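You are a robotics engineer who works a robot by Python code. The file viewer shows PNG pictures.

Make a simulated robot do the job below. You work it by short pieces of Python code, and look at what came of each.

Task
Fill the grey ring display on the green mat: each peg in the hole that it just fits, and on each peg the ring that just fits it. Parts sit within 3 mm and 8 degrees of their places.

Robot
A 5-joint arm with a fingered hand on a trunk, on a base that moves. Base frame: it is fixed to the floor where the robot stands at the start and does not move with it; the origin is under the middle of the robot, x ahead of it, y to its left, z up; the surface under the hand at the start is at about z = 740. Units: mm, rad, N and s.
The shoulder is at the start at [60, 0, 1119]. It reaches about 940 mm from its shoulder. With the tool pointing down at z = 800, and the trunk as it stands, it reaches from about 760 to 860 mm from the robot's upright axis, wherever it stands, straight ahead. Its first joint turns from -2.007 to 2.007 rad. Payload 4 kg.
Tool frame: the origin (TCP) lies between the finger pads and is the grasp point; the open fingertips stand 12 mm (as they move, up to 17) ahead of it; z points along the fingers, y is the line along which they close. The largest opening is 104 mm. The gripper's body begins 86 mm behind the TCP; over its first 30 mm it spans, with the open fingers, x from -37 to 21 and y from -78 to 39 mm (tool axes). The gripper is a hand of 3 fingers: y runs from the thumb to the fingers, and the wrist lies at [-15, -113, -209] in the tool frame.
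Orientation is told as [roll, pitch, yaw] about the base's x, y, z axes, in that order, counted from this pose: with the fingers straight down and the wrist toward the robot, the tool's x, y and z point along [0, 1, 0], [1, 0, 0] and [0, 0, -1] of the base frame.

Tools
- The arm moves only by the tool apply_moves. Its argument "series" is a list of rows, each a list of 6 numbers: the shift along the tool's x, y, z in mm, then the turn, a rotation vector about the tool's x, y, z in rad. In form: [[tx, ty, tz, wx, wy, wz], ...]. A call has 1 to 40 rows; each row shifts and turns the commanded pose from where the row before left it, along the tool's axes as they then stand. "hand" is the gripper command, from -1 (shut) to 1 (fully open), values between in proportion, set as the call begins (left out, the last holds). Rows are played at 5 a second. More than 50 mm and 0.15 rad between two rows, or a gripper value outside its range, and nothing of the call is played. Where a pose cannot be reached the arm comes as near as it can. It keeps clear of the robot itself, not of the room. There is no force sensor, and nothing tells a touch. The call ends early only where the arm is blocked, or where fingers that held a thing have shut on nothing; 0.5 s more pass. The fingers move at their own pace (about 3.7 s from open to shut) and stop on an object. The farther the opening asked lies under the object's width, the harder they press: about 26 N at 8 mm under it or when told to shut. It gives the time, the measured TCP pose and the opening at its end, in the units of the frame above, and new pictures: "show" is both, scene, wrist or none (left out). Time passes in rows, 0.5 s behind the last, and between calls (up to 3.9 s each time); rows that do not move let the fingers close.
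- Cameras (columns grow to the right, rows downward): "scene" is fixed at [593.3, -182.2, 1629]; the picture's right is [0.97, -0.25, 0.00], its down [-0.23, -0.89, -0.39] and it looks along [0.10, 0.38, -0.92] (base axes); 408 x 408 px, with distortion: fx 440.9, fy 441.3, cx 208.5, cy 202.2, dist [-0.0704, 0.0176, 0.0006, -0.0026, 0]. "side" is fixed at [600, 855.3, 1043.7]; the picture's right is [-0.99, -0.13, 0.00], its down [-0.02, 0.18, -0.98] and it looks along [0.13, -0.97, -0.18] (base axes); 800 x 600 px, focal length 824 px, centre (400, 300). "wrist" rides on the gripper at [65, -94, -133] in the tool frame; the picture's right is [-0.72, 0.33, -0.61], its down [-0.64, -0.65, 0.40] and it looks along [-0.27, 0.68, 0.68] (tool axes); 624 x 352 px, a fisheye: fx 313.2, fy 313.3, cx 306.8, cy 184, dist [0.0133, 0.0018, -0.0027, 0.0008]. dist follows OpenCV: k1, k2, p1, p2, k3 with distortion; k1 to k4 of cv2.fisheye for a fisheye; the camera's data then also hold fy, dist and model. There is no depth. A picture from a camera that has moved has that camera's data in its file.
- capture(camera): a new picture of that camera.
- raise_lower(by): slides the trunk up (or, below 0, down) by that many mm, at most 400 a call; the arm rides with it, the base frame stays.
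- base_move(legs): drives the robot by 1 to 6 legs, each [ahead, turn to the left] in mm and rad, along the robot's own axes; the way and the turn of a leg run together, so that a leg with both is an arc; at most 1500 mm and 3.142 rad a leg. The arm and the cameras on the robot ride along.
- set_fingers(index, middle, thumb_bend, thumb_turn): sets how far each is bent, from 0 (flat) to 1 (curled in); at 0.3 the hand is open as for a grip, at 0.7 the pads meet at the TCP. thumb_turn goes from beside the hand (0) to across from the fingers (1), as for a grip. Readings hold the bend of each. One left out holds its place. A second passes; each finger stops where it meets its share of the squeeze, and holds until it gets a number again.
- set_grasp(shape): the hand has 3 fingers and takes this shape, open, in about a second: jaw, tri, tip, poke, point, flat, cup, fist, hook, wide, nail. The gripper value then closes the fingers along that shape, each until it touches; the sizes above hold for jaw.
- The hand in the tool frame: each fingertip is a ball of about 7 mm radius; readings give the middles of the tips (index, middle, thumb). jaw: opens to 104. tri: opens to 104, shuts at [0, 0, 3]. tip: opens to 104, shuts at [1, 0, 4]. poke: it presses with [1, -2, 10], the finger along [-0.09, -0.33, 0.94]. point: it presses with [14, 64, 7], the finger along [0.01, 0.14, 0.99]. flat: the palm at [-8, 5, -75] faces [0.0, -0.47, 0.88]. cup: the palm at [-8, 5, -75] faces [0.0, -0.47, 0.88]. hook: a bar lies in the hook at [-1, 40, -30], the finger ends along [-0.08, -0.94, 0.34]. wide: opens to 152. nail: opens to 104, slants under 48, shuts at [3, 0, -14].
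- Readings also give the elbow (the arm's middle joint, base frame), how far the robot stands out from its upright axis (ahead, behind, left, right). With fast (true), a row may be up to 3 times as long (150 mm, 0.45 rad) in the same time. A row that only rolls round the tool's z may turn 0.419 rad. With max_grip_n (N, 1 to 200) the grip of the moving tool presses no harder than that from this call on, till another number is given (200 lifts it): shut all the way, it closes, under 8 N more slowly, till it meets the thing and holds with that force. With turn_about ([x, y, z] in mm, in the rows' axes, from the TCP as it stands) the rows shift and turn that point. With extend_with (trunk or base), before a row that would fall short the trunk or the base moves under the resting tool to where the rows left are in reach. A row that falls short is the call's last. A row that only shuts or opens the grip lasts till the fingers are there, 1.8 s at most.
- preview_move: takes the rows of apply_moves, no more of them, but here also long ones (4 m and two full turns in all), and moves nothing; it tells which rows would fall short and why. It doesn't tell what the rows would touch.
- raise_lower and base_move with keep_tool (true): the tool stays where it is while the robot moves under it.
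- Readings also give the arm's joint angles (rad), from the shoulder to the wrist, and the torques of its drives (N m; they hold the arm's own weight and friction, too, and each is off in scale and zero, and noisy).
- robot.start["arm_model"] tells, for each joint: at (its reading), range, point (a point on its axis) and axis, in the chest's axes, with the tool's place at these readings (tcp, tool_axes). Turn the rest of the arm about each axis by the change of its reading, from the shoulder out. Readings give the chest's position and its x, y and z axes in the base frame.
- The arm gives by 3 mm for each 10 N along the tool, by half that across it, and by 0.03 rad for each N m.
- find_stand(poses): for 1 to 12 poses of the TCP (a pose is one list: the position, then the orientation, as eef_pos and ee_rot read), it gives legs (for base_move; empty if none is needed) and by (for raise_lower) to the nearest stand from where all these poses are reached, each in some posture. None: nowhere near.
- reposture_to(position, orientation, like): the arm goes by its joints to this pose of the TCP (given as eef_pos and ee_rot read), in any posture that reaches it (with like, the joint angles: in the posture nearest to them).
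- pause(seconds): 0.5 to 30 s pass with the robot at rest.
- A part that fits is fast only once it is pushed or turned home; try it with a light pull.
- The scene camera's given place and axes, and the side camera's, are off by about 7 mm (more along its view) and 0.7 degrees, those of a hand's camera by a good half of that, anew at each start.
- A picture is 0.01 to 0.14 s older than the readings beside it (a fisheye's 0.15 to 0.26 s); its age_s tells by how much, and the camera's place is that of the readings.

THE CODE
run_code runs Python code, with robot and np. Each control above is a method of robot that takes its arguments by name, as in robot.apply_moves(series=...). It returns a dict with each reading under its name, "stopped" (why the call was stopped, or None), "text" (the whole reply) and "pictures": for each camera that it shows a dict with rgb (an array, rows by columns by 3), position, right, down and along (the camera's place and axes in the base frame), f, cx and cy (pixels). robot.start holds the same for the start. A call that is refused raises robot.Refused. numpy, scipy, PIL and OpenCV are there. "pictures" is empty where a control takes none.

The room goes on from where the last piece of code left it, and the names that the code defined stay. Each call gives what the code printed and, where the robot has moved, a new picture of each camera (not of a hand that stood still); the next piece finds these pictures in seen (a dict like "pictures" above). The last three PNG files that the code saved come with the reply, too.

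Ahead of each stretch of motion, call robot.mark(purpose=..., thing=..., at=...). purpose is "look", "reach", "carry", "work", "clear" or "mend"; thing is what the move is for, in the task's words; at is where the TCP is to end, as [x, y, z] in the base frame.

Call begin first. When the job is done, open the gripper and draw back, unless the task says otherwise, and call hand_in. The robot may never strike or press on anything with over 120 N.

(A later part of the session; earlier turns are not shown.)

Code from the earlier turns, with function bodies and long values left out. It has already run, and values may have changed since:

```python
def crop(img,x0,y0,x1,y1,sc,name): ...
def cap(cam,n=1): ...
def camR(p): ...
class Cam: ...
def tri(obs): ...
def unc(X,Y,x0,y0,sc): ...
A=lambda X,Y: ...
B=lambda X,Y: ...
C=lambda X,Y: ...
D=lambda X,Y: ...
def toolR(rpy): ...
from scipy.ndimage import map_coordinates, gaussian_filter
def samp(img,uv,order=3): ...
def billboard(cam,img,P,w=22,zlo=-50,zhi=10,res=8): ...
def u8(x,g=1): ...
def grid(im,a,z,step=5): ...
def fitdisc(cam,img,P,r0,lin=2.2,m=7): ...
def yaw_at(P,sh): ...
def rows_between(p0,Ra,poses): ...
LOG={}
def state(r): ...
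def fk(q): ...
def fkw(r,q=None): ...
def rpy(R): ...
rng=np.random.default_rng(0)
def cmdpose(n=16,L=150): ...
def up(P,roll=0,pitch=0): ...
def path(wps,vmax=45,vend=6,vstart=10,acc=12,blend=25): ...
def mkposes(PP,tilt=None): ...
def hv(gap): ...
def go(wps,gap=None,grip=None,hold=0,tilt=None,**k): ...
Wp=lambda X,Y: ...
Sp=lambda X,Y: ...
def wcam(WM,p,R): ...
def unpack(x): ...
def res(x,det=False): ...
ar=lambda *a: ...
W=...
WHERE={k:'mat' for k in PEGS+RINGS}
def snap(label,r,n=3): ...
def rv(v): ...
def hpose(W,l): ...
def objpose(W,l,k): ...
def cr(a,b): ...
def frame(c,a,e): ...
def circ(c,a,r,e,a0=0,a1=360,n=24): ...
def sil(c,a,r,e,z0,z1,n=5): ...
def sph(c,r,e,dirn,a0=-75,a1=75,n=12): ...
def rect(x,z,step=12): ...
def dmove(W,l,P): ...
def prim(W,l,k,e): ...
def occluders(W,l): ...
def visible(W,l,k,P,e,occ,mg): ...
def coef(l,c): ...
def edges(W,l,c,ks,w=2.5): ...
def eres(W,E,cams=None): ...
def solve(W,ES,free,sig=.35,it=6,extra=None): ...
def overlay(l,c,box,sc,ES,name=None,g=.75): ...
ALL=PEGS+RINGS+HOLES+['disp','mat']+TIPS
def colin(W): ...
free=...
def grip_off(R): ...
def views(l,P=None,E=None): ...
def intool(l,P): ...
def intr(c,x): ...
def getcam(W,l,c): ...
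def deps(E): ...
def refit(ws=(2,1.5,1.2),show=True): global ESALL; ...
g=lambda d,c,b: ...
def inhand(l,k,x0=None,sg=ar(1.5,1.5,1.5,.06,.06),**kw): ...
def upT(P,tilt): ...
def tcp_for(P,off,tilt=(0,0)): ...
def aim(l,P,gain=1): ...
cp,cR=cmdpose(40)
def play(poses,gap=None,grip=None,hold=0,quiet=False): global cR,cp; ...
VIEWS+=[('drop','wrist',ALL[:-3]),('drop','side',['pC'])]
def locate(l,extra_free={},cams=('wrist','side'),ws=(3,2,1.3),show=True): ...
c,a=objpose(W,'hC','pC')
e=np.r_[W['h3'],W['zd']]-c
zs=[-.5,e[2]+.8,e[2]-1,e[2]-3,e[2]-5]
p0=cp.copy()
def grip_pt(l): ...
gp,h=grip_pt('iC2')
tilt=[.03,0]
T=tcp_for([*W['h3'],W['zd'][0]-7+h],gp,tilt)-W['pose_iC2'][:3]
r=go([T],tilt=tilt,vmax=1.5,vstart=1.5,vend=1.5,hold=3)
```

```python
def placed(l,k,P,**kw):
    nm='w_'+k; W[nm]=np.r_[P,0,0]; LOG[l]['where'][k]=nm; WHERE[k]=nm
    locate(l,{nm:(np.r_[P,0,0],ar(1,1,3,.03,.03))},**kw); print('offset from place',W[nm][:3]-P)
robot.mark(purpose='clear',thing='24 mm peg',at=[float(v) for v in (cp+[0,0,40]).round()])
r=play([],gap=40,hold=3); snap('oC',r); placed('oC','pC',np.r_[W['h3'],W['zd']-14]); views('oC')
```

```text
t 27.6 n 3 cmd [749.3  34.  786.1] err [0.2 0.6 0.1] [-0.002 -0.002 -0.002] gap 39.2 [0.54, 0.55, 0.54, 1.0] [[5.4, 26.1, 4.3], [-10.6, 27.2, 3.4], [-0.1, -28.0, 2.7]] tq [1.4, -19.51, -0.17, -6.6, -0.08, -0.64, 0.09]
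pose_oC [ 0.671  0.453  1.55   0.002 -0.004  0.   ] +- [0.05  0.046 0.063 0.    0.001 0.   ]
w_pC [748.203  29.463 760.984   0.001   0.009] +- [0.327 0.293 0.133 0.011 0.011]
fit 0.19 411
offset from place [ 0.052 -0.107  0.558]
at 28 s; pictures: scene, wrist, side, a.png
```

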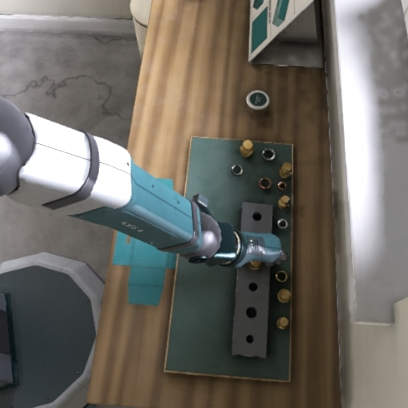

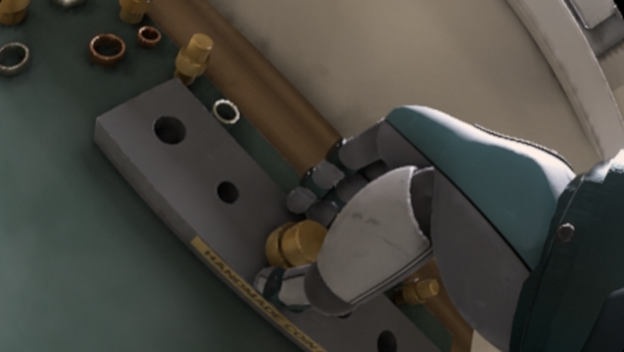

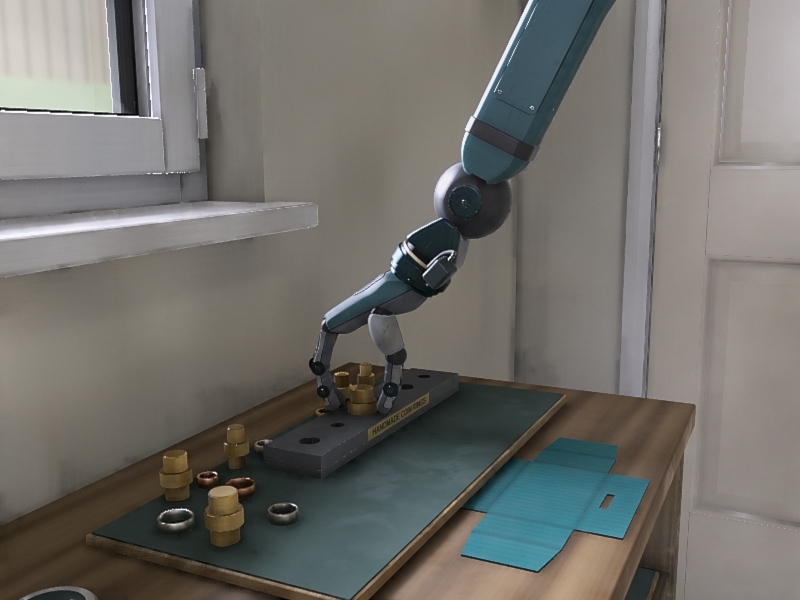

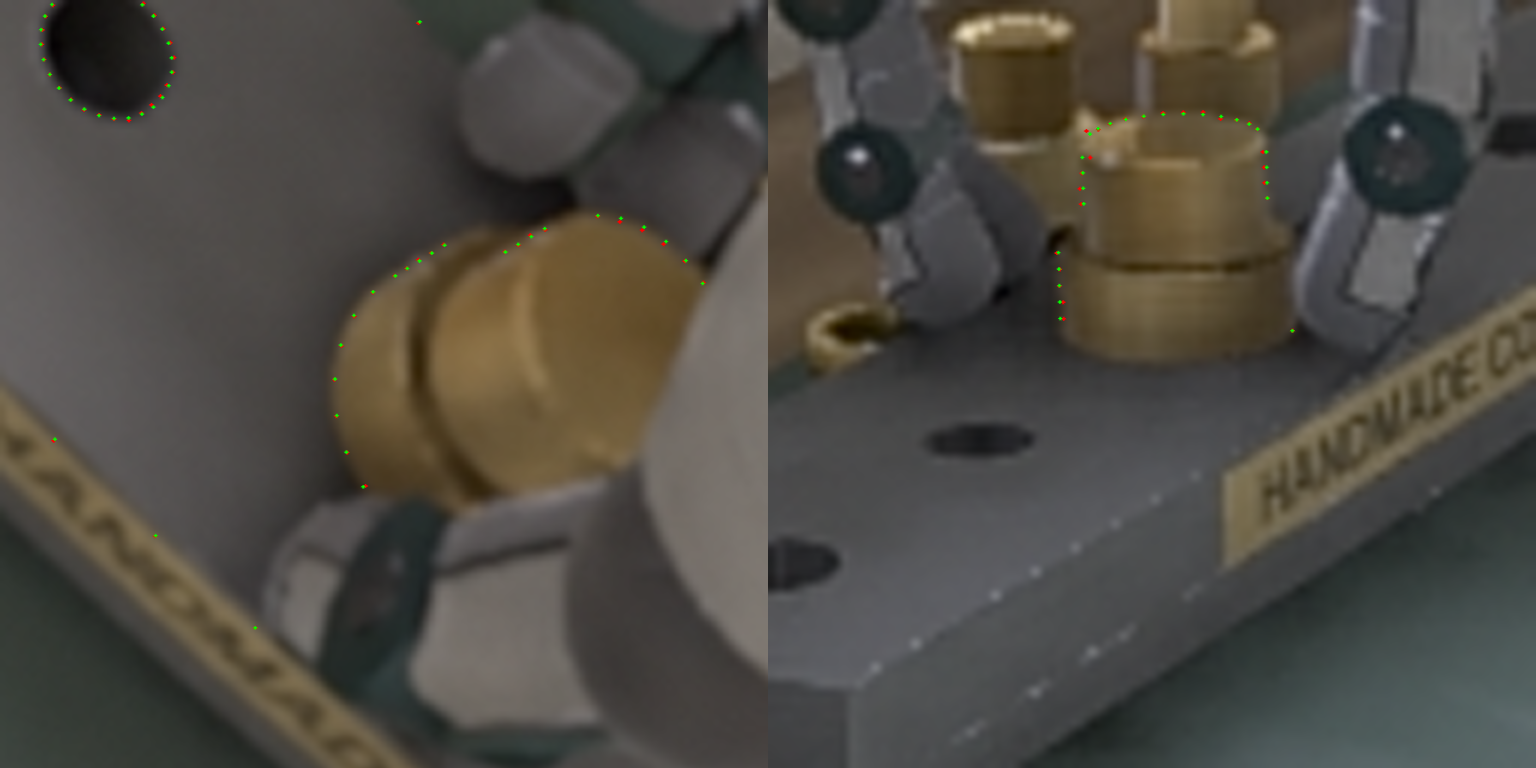

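```python
def addview(l,side=()):
    VIEWS.append((l,'wrist',ALL[:-3]))
    if side: VIEWS.append((l,'side',list(side)))
    free.update(LOG[l]['free'])
addview('atC2'); addview('hC',['pC']); addview('oC',['pC'])
refit(show=False); print({k:W[k] for k in ['zm','zd','pE','pF','h4','h2','WM','pose_hC','pose_oC']})
BIAS=ar(.6,0,1.2)
off=ar(-2.2,.2,3.5)
T=tcp_for([*W['pE'],W['zm'][0]+33],off)-BIAS
robot.mark(purpose='reach',thing='18 mm peg',at=[float(v) for v in T.round()])
r=go([[cp[0],cp[1],828],[T[0],T[1],828],T],vmax=18,vstart=6,vend=4,acc=5,blend=12,hold=3,tilt=[0,0])
snap('atE',r); locate('atE'); print(intool('atE',[*W['pE'],W['zm'][0]+33]),off); views('atE')
```

```text
0.18601214507468594 4213
{'zm': array([752.611]), 'zd': array([774.276]), 'pE': array([785.666, -49.648]), 'pF': array([766.285, -98.791]), 'h4': array([730.931, -17.512]), 'h2': array([765.203,  76.334]), 'WM': array([ 1.635,  2.411, -0.107, -0.   ,  0.007, -0.002]), 'pose_hC': array([-0.072, -0.265,  1.073,  0.003,  0.   ,  0.001]), 'pose_oC': array([ 0.545,  0.219,  1.402,  0.001, -0.002,  0.001])}
t 30.5 n 14 cmd [785.5 -47.5 787.9] err [ 0.6 -0.3 -1.5] [-0.001  0.005 -0.   ] gap 39.2 [0.54, 0.55, 0.54, 1.0] [[5.4, 26.1, 4.3], [-10.6, 27.2, 3.4], [-0.1, -28.0, 2.7]] tq [1.22, -21.8, -0.23, -6.76, -0.11, -0.77, 0.12]
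pose_atE [ 0.413 -0.059  1.283  0.003  0.002  0.002] +- [0.044 0.029 0.086 0.001 0.001 0.   ]
fit 0.29 339
[-2.101  0.37   3.577] [-2.2  0.2  3.5]
at 31 s; pictures: scene, wrist, side, a.png
```

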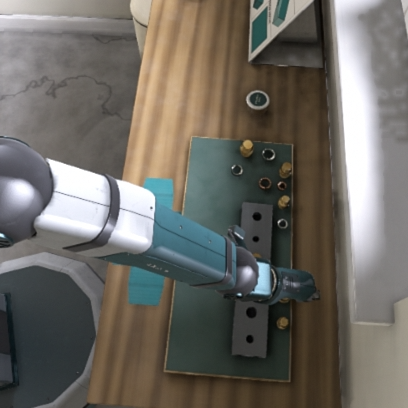

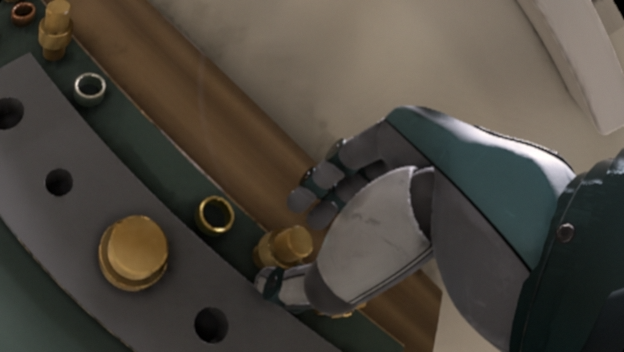

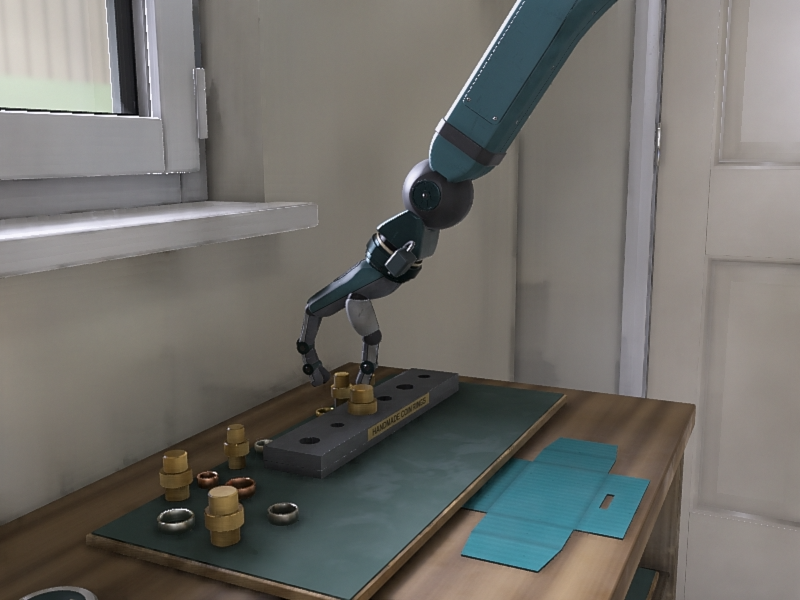

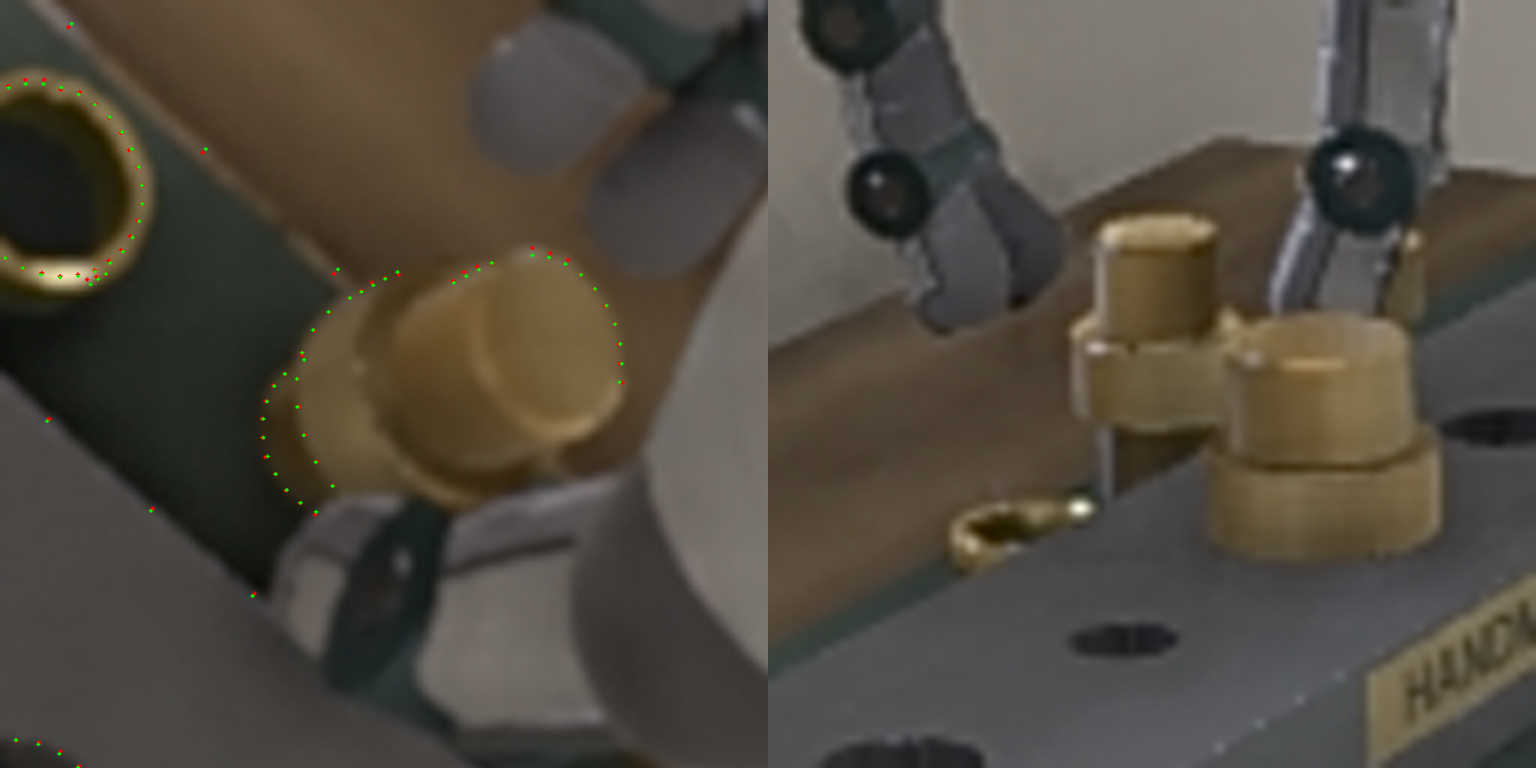

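```python
addview('atE'); refit(ws=(1.5,1.2),show=False); print(intool('atE',[*W['pE'],W['zm'][0]+33]),W['pose_atE'],W['r6'])
x0=np.r_[intool('atE',[*W['pE'],W['zm'][0]]),0,0]
r=play([],gap=0,grip=7,hold=1)
if r['finger_gap']>15: r=play([],hold=4)
snap('gE',r); inhand('gE','pE',x0); print(x0); views('gE')
```

```text
0.18848716004930322 4566
[-1.949  0.336  3.322] [ 0.426 -0.113  1.063  0.003  0.001  0.001] [796.014  -8.651]
t 32.4 n 1 cmd [785.5 -47.5 787.9] err [ 0.7  0.5 -0.2] [-0.001  0.003 -0.   ] gap 9.8 [0.71, 0.66, 0.65, 1.0] [[6.3, 5.4, 3.0], [-11.6, 12.5, 3.9], [0.9, -12.7, 2.2]] tq [1.16, -20.9, 0.18, -6.68, -0.05, -0.54, 0.04]
pose_gE [0.543 0.149 1.045 0.001 0.003 0.001] +- [0.035 0.025 0.067 0.001 0.001 0.   ]
hand_gE [-1.728 -0.085 34.61  -0.076  0.007] +- [0.404 0.437 0.265 0.022 0.025]
fit 0.2 358
[-2.023  0.392 36.322  0.     0.   ]
at 32 s; pictures: scene, wrist, side, a.png
```

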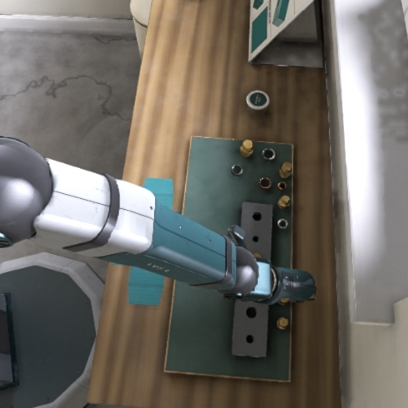

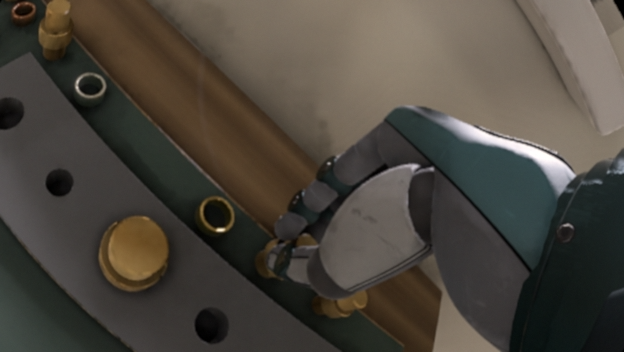

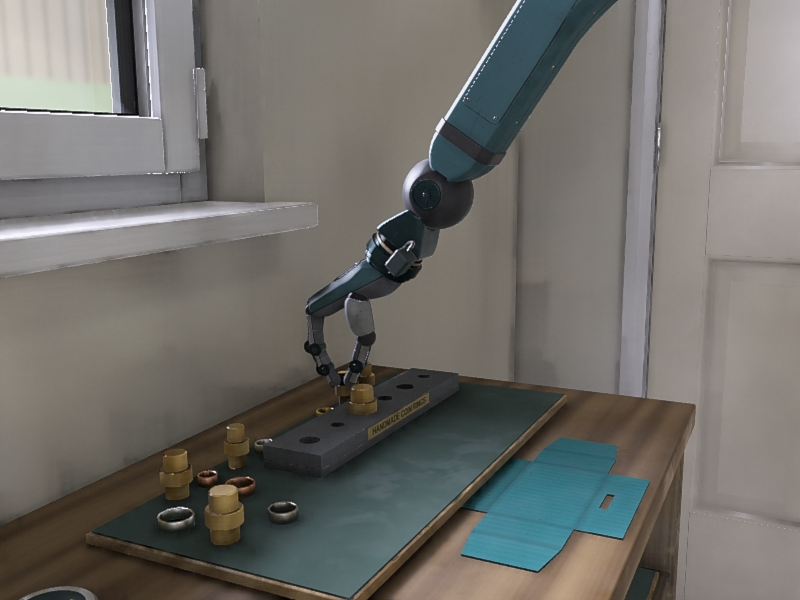

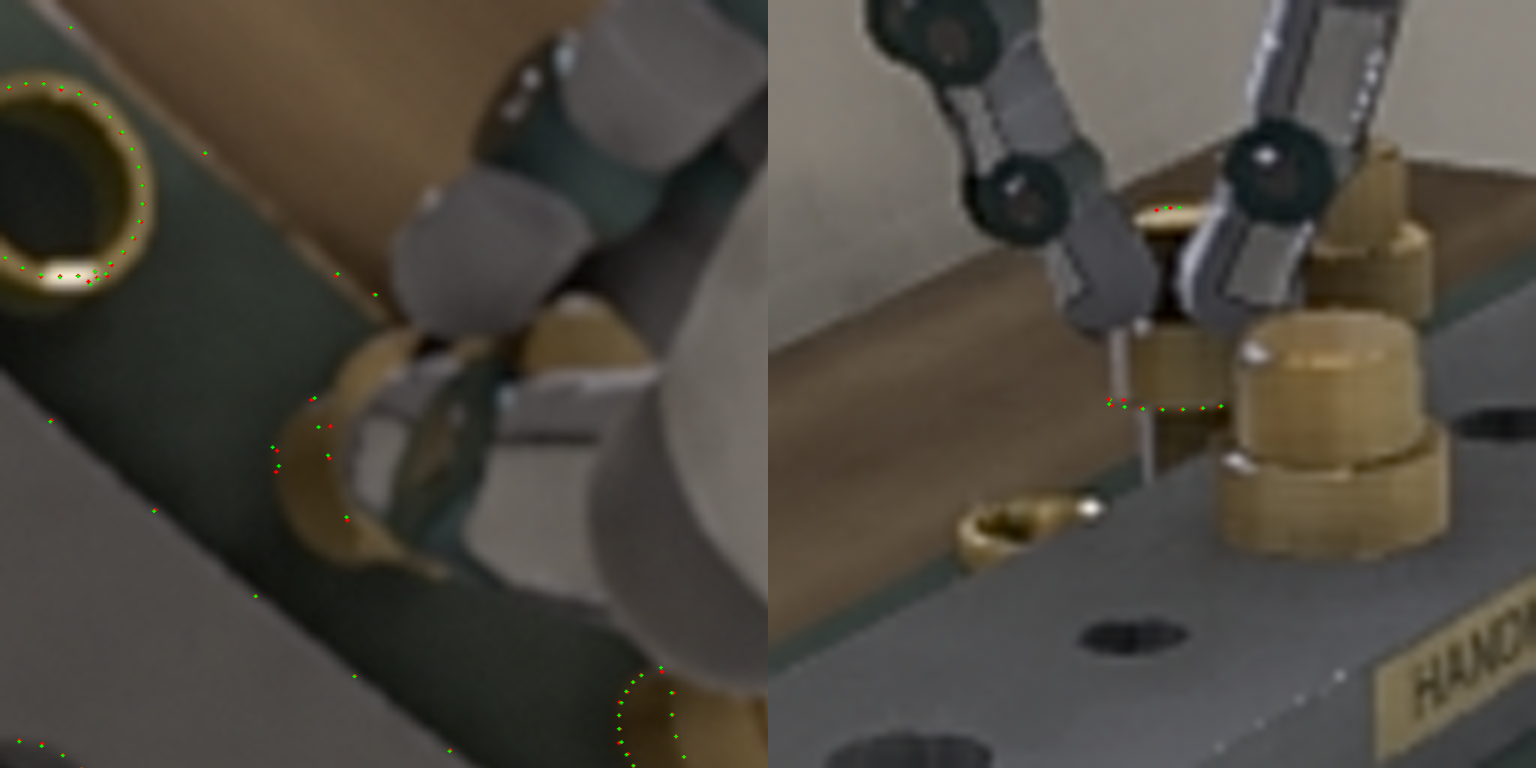

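```python
def hough(l,k,nm,x0,sg,n=1500,cams=('wrist','side'),it=4):
    """coarse random search on edge strength"""
    G={}
    for c in cams:
        im=(LOG[l][c]['avg']/255)**.8; ch=[im[...,0]-im[...,2]]*3+[im.mean(-1)]
        G[c]=[(gaussian_filter(a,1.1,order=(0,1)),gaussian_filter(a,1.1,order=(1,0))) for a in ch[2:]]
    best=np.array(x0,float); sg=np.array(sg,float)
    for t in range(it):
        W[nm]=best.copy(); occ=occluders(W,l); cs={c:getcam(W,l,c) for c in cams}; vis={c:visible(W,l,k,prim(W,l,k,cs[c].t)[0],cs[c].t,occ,.5) for c in cams}
        X=best+rng.normal(size=(n,5))*sg*.55**t; X[0]=best; S=[]
        for x in X:
            W[nm]=x; sc=0
            for c in cams:
                P,T=prim(W,l,k,cs[c].t); P=P[vis[c]];T=T[vis[c]]; u=cs[c].proj(P); tt=cs[c].proj(P+.05*T)-u; tt/=np.linalg.norm(tt,axis=1,keepdims=True); e=0
                for (gx,gy),wt in zip(G[c],(2,1)): e=e+(wt*(map_coordinates(gx,[u[:,1],u[:,0]],order=1)*tt[:,1]-map_coordinates(gy,[u[:,1],u[:,0]],order=1)*tt[:,0]))**2
                sc+=np.minimum(np.sqrt(e),.06).sum()
            S.append(sc)
        best=X[np.argmax(S)]
    W[nm]=best; return best
b=hough('gE','pE','hand_gE',ar(-6,-3,35,0,0),ar(2,2,1,.05,.05),n=600); print(b)
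inhand('gE','pE',b,ws=(2,1.5,1.2)); views('gE')
def pens(l,R):
    x=W['hand_'+l]; a=ar(x[3],x[4],-1); a/=np.linalg.norm(a)
    for f,r_ in zip(LOG[l]['r']['fingertips'],(6.8,6.8,8.2)):
        d=np.array(f)-x[:3]; h=d@a; v=d-h*a; print('height %.1f pen %.1f angle %.0f'%(h,R+r_-np.linalg.norm(v),np.degrees(np.arctan2(v[1],v[0]))))
pens('gE',9); pens('gC',12); pens('gC2',15.5)
```

```text
[-4.635 -4.916 33.453 -0.039 -0.005]
pose_gE [0.539 0.143 1.028 0.002 0.003 0.001] +- [0.035 0.025 0.067 0.001 0.001 0.   ]
hand_gE [-4.722 -3.707 34.485 -0.047 -0.023] +- [0.123 0.149 0.239 0.013 0.013]
fit 0.2 378
height 30.7 pen -0.1 angle 38
height 30.5 pen -2.0 angle 108
height 32.2 pen 6.3 angle -49
height 32.3 pen 1.7 angle 65
height 34.0 pen 1.4 angle 127
height 33.4 pen 3.1 angle -86
height 17.7 pen 1.8 angle 57
height 16.7 pen 1.2 angle 109
height 17.7 pen 3.5 angle -77
at 32 s; pictures: a.png
```

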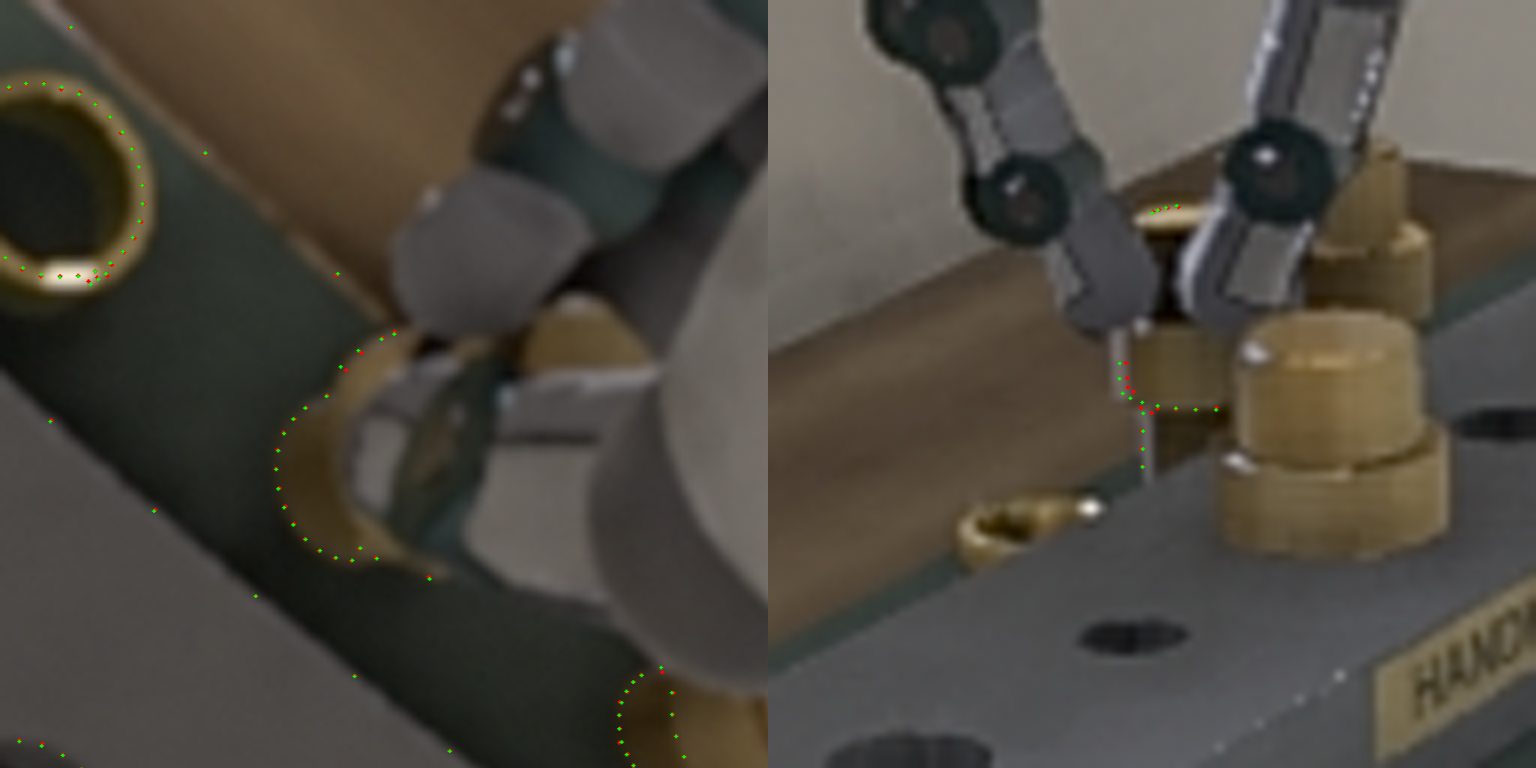

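```python
def onmat(l,k,x0=None,cams=('wrist','side'),ws=(4,3,2,1.3)):
    # freeze the old place for the old pictures
    nm='w_%s_%s'%(k,l); W[nm]=np.r_[W[k],W['zm'],0,0]
    for ll in LOG:
        if ll!=l and LOG[ll]['where'][k]=='mat': LOG[ll]['where']=dict(LOG[ll]['where'],**{k:nm})
    free[nm]=(None,ar(3,3,3,1e-5,1e-5))
    old=W[k].copy()
    if x0 is not None: W[k]=np.array(x0,float)
    LOG[l]['where'][k]='mat'; WHERE[k]='mat'; locate(l,{k:(None,5)},cams=cams,ws=ws); print('moved',W[k]-old)
robot.mark(purpose='mend',thing='18 mm peg',at=[float(v) for v in cp.round()])
c,a=objpose(W,'gE','pE')
r=play([],gap=28,grip=20,hold=3); last=r=robot.pause(seconds=.5); snap('oE',r); onmat('oE','pE',c[:2]); views('oE'); print(intool('oE',[*W['pE'],W['zm'][0]+33]))
```

```text
t 33.8 n 3 cmd [785.5 -47.5 787.9] err [ 0.6  0.3 -0.7] [-0.001  0.005 -0.   ] gap 29.4 [0.6, 0.59, 0.58, 1.0] [[5.3, 20.2, 3.6], [-10.5, 21.3, 4.1], [-0.4, -21.5, 3.2]] tq [1.38, -20.67, 0.31, -6.37, -0.03, -0.63, -0.02]
pose_oE [ 0.521 -0.021  1.153  0.004  0.002  0.001] +- [0.037 0.026 0.094 0.001 0.001 0.   ]
pE [780.881 -51.219] +- [0.077 0.084]
fit 0.19 385
moved [-4.807 -1.671]
[-4.957 -3.914  3.415]
at 34 s; pictures: scene, wrist, side, a.png
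```

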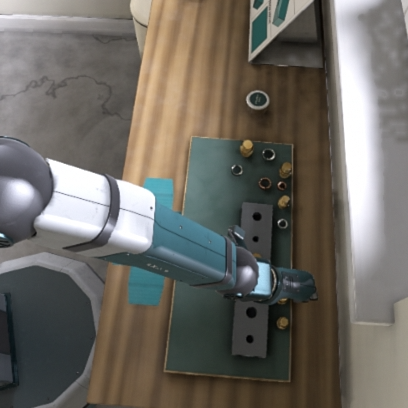

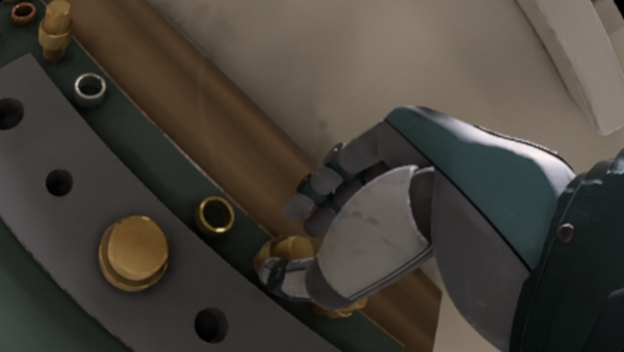

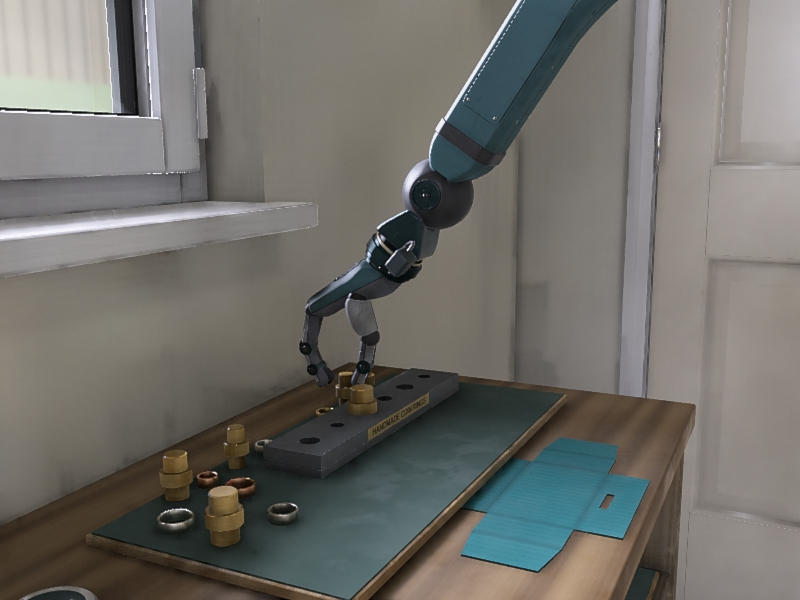

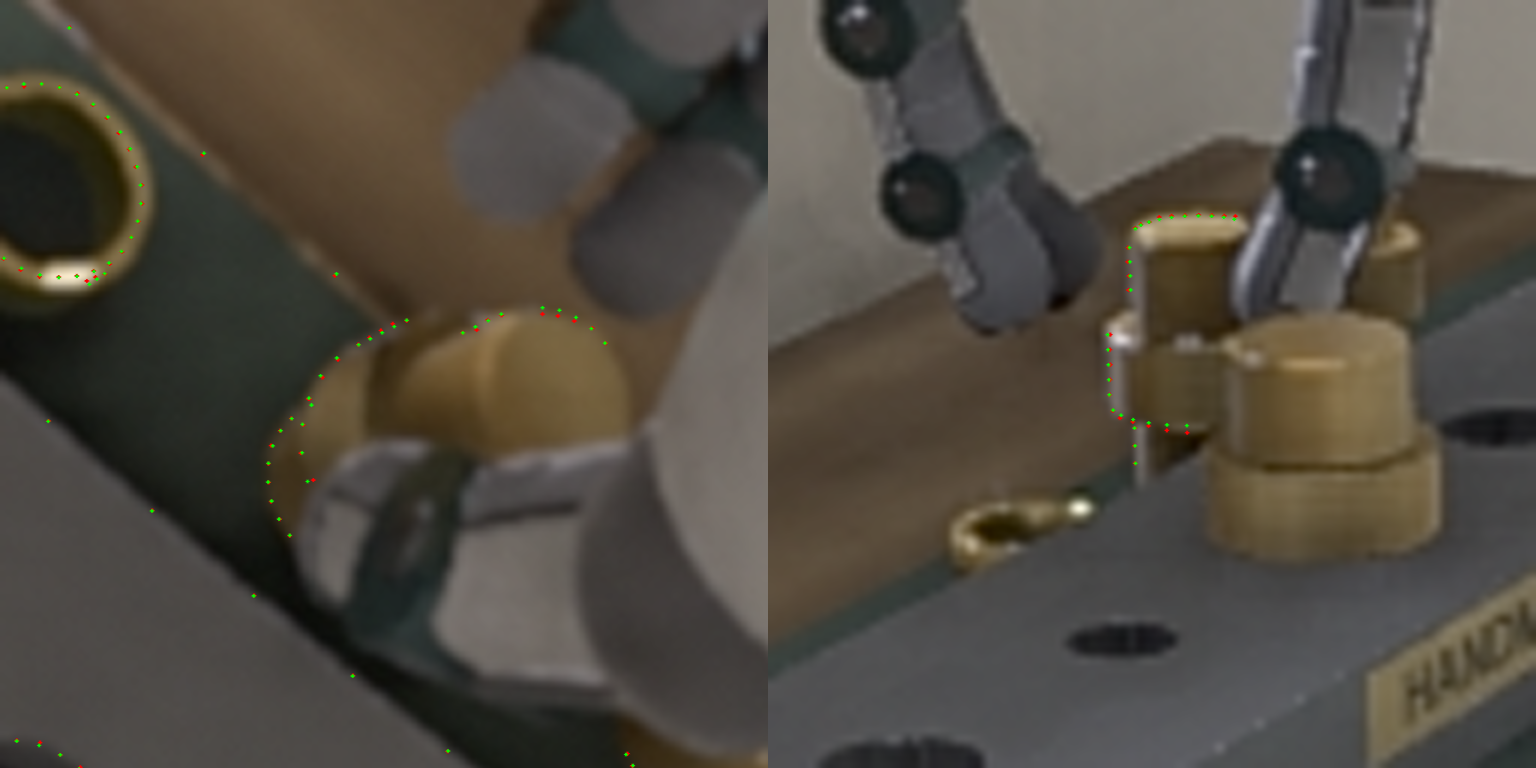

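```python
def bends(R,c,pf,pth):
    yi=c[1]+((R+6.8-pf)**2-(6.1-c[0])**2)**.5; ym=c[1]+((R+6.8-pf)**2-(11+c[0])**2)**.5; yt=c[1]-((R+8.2-pth)**2-c[0]**2)**.5
    return dict(index=float(.7-(yi-7)/130),middle=float(.7-(ym-7)/130),thumb_bend=float(.7+(yt+8)/130)),(yi,ym,yt)
def fingers(R,c,pf,pth):
    global last
    b,y=bends(R,c,pf,pth); last=r=robot.set_fingers(**b); print('t',r['t'],'want y',np.round(y,1),'got',r['fingertips'],r['bend'],r['finger_gap'],r['stopped'],'tq',r['joint torques']); return r
off=ar(-1.3,0,3.5)
T=tcp_for([*W['pE'],W['zm'][0]+33.5],off)-W['pose_oE'][:3]
r=go([T],vmax=3,vstart=3,vend=3)
r=fingers(9,off,0,0); print(r['text'])
snap('tE',r); locate('tE',show=False); x0=np.r_[intool('tE',[*W['pE'],W['zm'][0]]),0,0]; print(x0); inhand('tE','pE',x0); views('tE')
```

```text
t 35.0 n 2 cmd [780.7 -49.9 788.5] err [-1.  -0.2 -0.4] [-0.003  0.003  0.004] gap 29.3 [0.6, 0.59, 0.58, 1.0] [[5.3, 20.2, 3.6], [-10.5, 21.3, 4.1], [-0.4, -21.5, 3.2]] tq [1.05, -21.1, 0.33, -6.61, -0.01, -0.61, 0.14]
t 35.9 want y [ 14.   12.5 -17.2] got [[6.1, 15.0, 4.1], [-10.5, 14.3, 4.1], [0.7, -17.5, 2.8]] [0.64, 0.65, 0.62, 1.0] 17.3 None tq [1.59, -20.86, -0.17, -6.95, -0.14, -0.62, 0.11]
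t: 35.9
eef_pos: [779.8, -50.1, 787.8]
ee_rot: [-0.003, 0.005, -0.272]
finger_gap: 17.3
shape: fingers
bend: [0.64, 0.65, 0.62, 1.0]
fingertips: [[6.1, 15.0, 4.1], [-10.5, 14.3, 4.1], [0.7, -17.5, 2.8]]
joint angles: [0.283, 0.993, 0.0, 1.562, 0.0, -0.056, -0.005]
joint torques: [1.59, -20.86, -0.17, -6.95, -0.14, -0.62, 0.11]
elbow: [449.6, 29.7, 1270.4]
trunk travel left (down, up): [-632.0, 358.0]
robot x, y, heading: [95.2, 110.0, 0.002]
stands out: [733.0, 286.0, 326.0, 326.0]
chest position: [97.4, 112.3, 1118.5]
chest axes: [[1.0, 0.0052, -0.0001], [-0.0052, 1.0, 0.0], [0.0001, 0.0, 1.0]]
[-1.437  0.673 37.511  0.     0.   ]
pose_tE [-0.112  0.283  1.643  0.    -0.     0.005] +- [0.041 0.026 0.101 0.001 0.001 0.   ]
hand_tE [-1.352  0.565 37.213  0.003 -0.008] +- [0.124 0.143 0.176 0.005 0.006]
fit 0.19 378
at 36 s; pictures: scene, wrist, side, a.png
```

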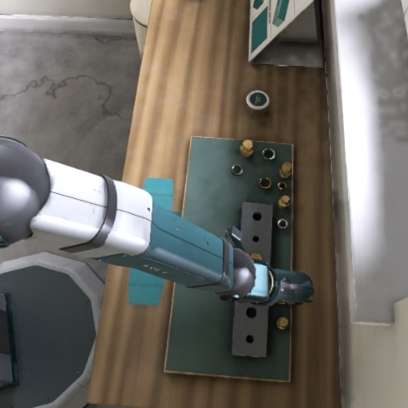

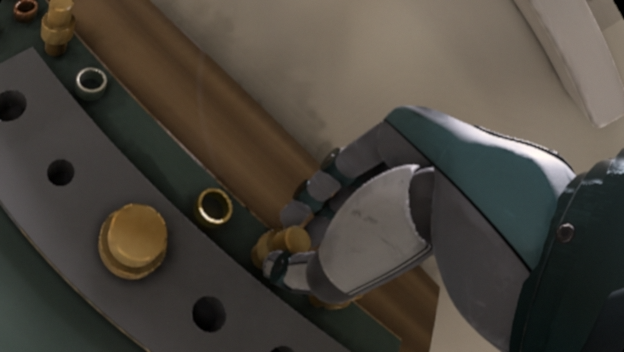

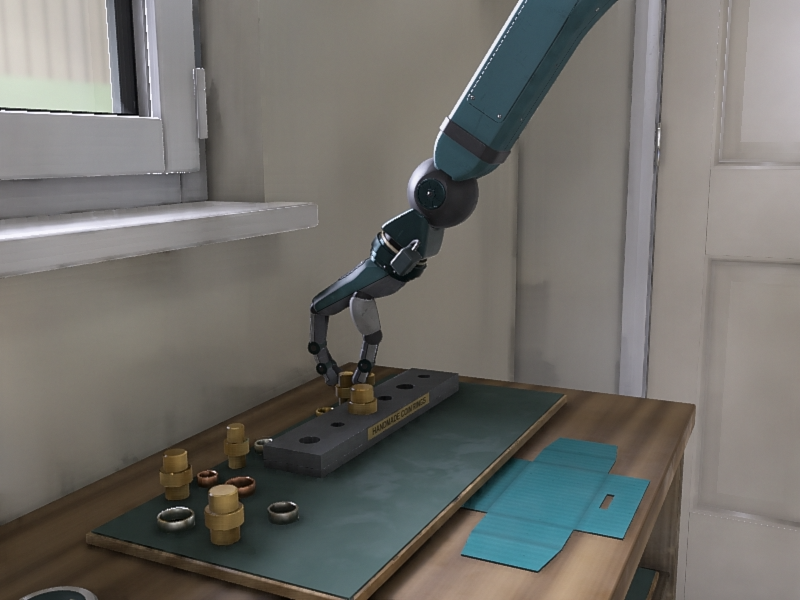

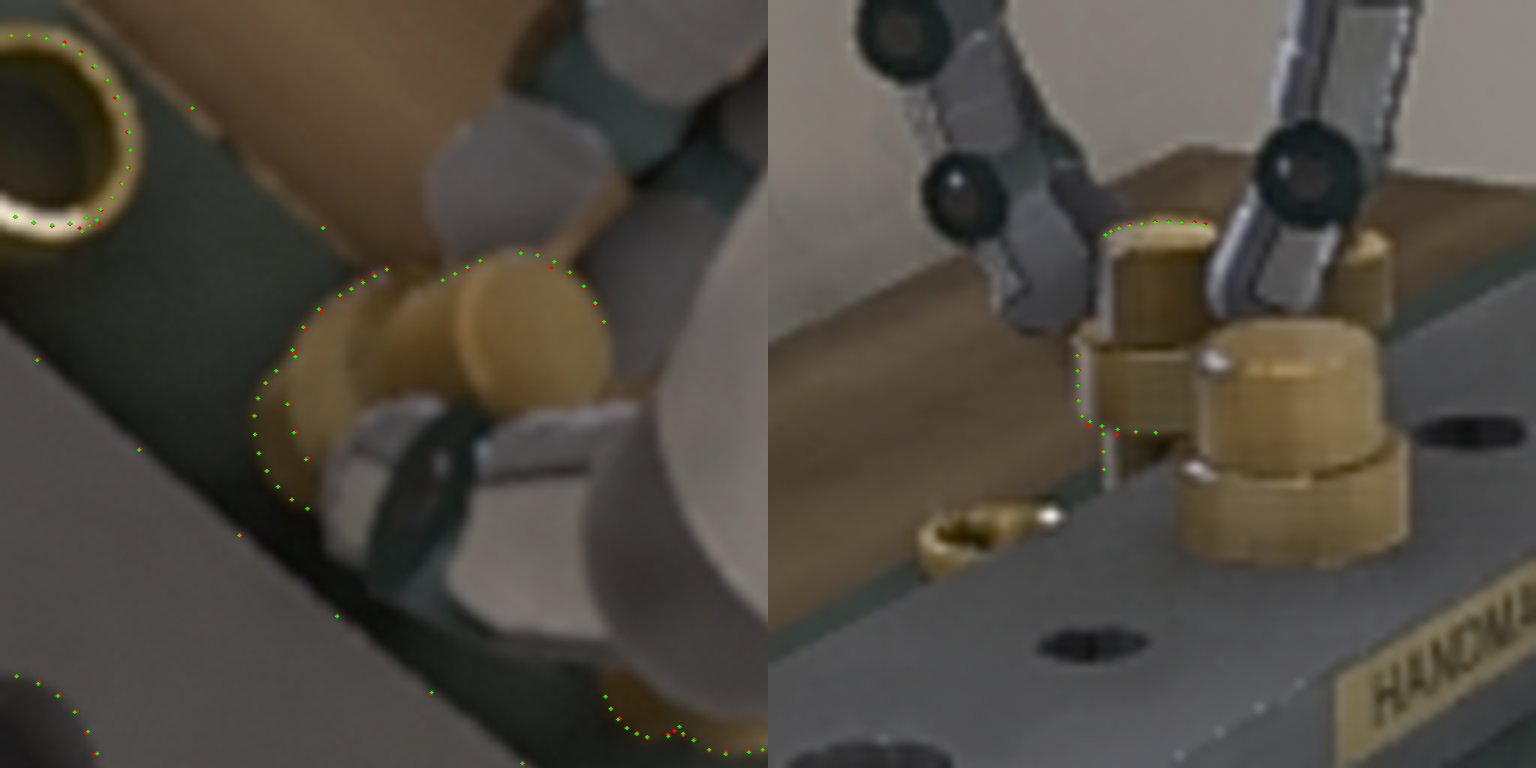

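```python
r=fingers(9,ar(-1.3,.4),2.2,3.0)
snap('gE2',r); inhand('gE2','pE',W['hand_tE']); views('gE2'); pens('gE2',9)
```

```text
t 37.0 want y [ 11.8   9.9 -13.7] got [[6.6, 11.7, 4.2], [-10.6, 11.3, 3.7], [0.9, -14.4, 4.2]] [0.66, 0.67, 0.67, 1.0] 12.5 None tq [0.82, -20.47, -0.46, -7.33, -0.09, -0.65, 0.1]
pose_gE2 [-0.05   0.378  1.583 -0.001  0.003  0.005] +- [0.039 0.027 0.092 0.001 0.001 0.   ]
hand_gE2 [-0.978  0.097 37.052  0.008 -0.024] +- [0.124 0.147 0.184 0.006 0.006]
fit 0.2 380
height 32.6 pen 1.4 angle 59
height 33.0 pen 0.3 angle 130
height 33.2 pen 3.4 angle -83
at 37 s; pictures: scene, wrist, side, a.png
```

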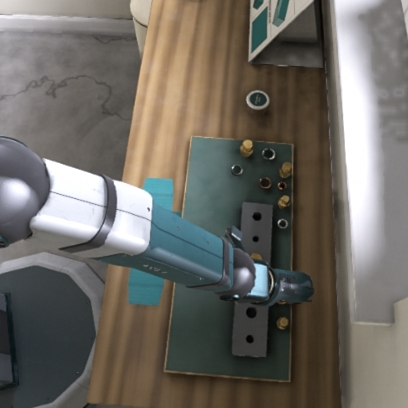

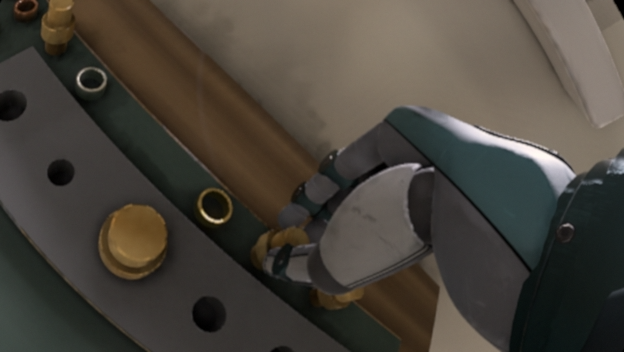

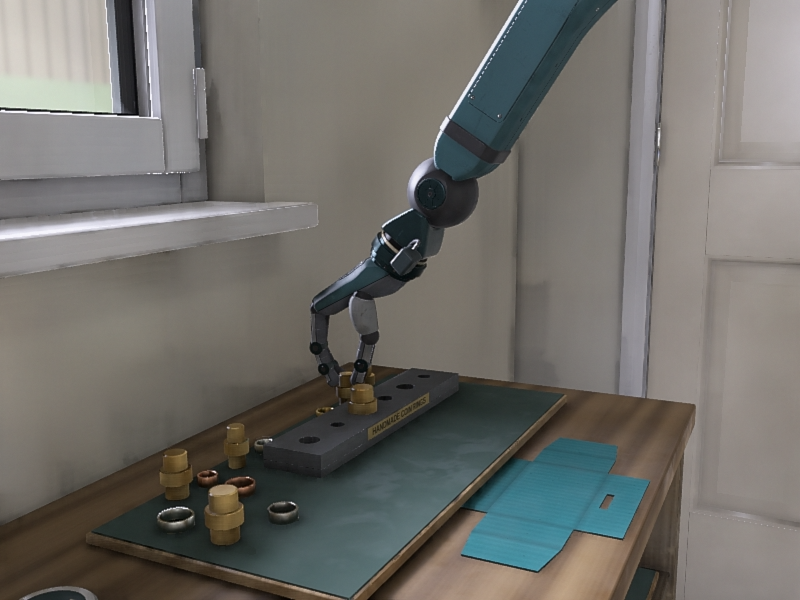

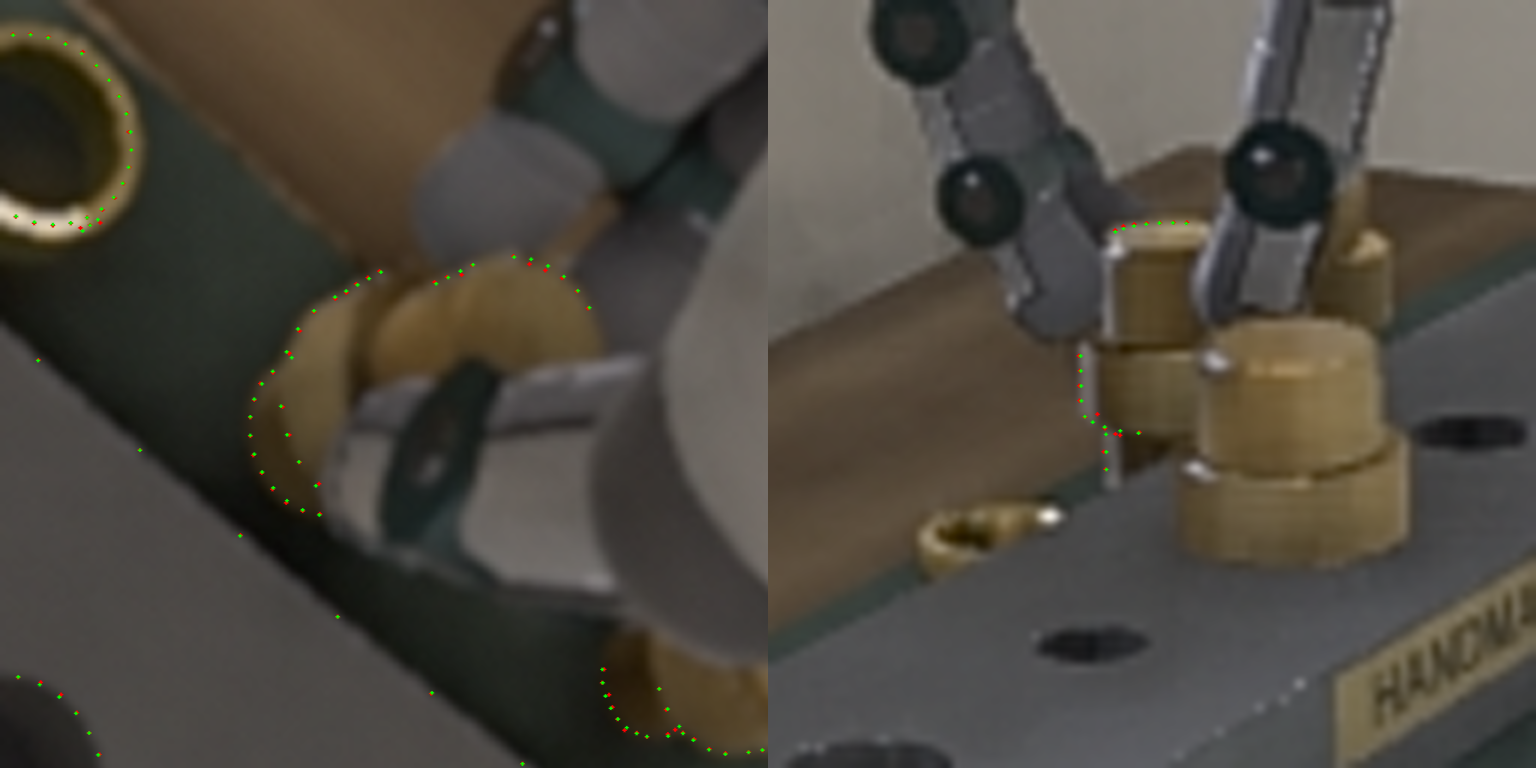

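```python
robot.mark(purpose='carry',thing='18 mm peg',at=[731,-16,800])
r=go([cp+[0,0,8]],vmax=4,vstart=4,vend=4,hold=3); snap('lE',r); inhand('lE','pE',W['hand_gE2']); views('lE'); pens('lE',9)
```

```text
t 38.1 n 5 cmd [780.7 -49.9 796.5] err [-0.3  0.2 -0.9] [-0.003  0.005  0.005] gap 11.8 [0.65, 0.68, 0.67, 1.0] [[6.2, 12.1, 4.0], [-12.2, 10.7, 2.7], [-0.6, -13.4, 4.8]] tq [1.71, -20.62, -0.09, -7.01, -0.06, -0.69, 0.08]
pose_lE [0.056 0.53  1.356 0.001 0.003 0.005] +- [0.042 0.03  0.091 0.001 0.001 0.   ]
hand_lE [-2.918  1.023 37.662  0.028 -0.031] +- [0.122 0.13  0.169 0.006 0.006]
fit 0.2 425
height 33.5 pen 1.2 angle 56
height 34.4 pen 0.9 angle 134
height 33.4 pen 3.7 angle -84
at 38 s; pictures: scene, wrist, side, a.png
```

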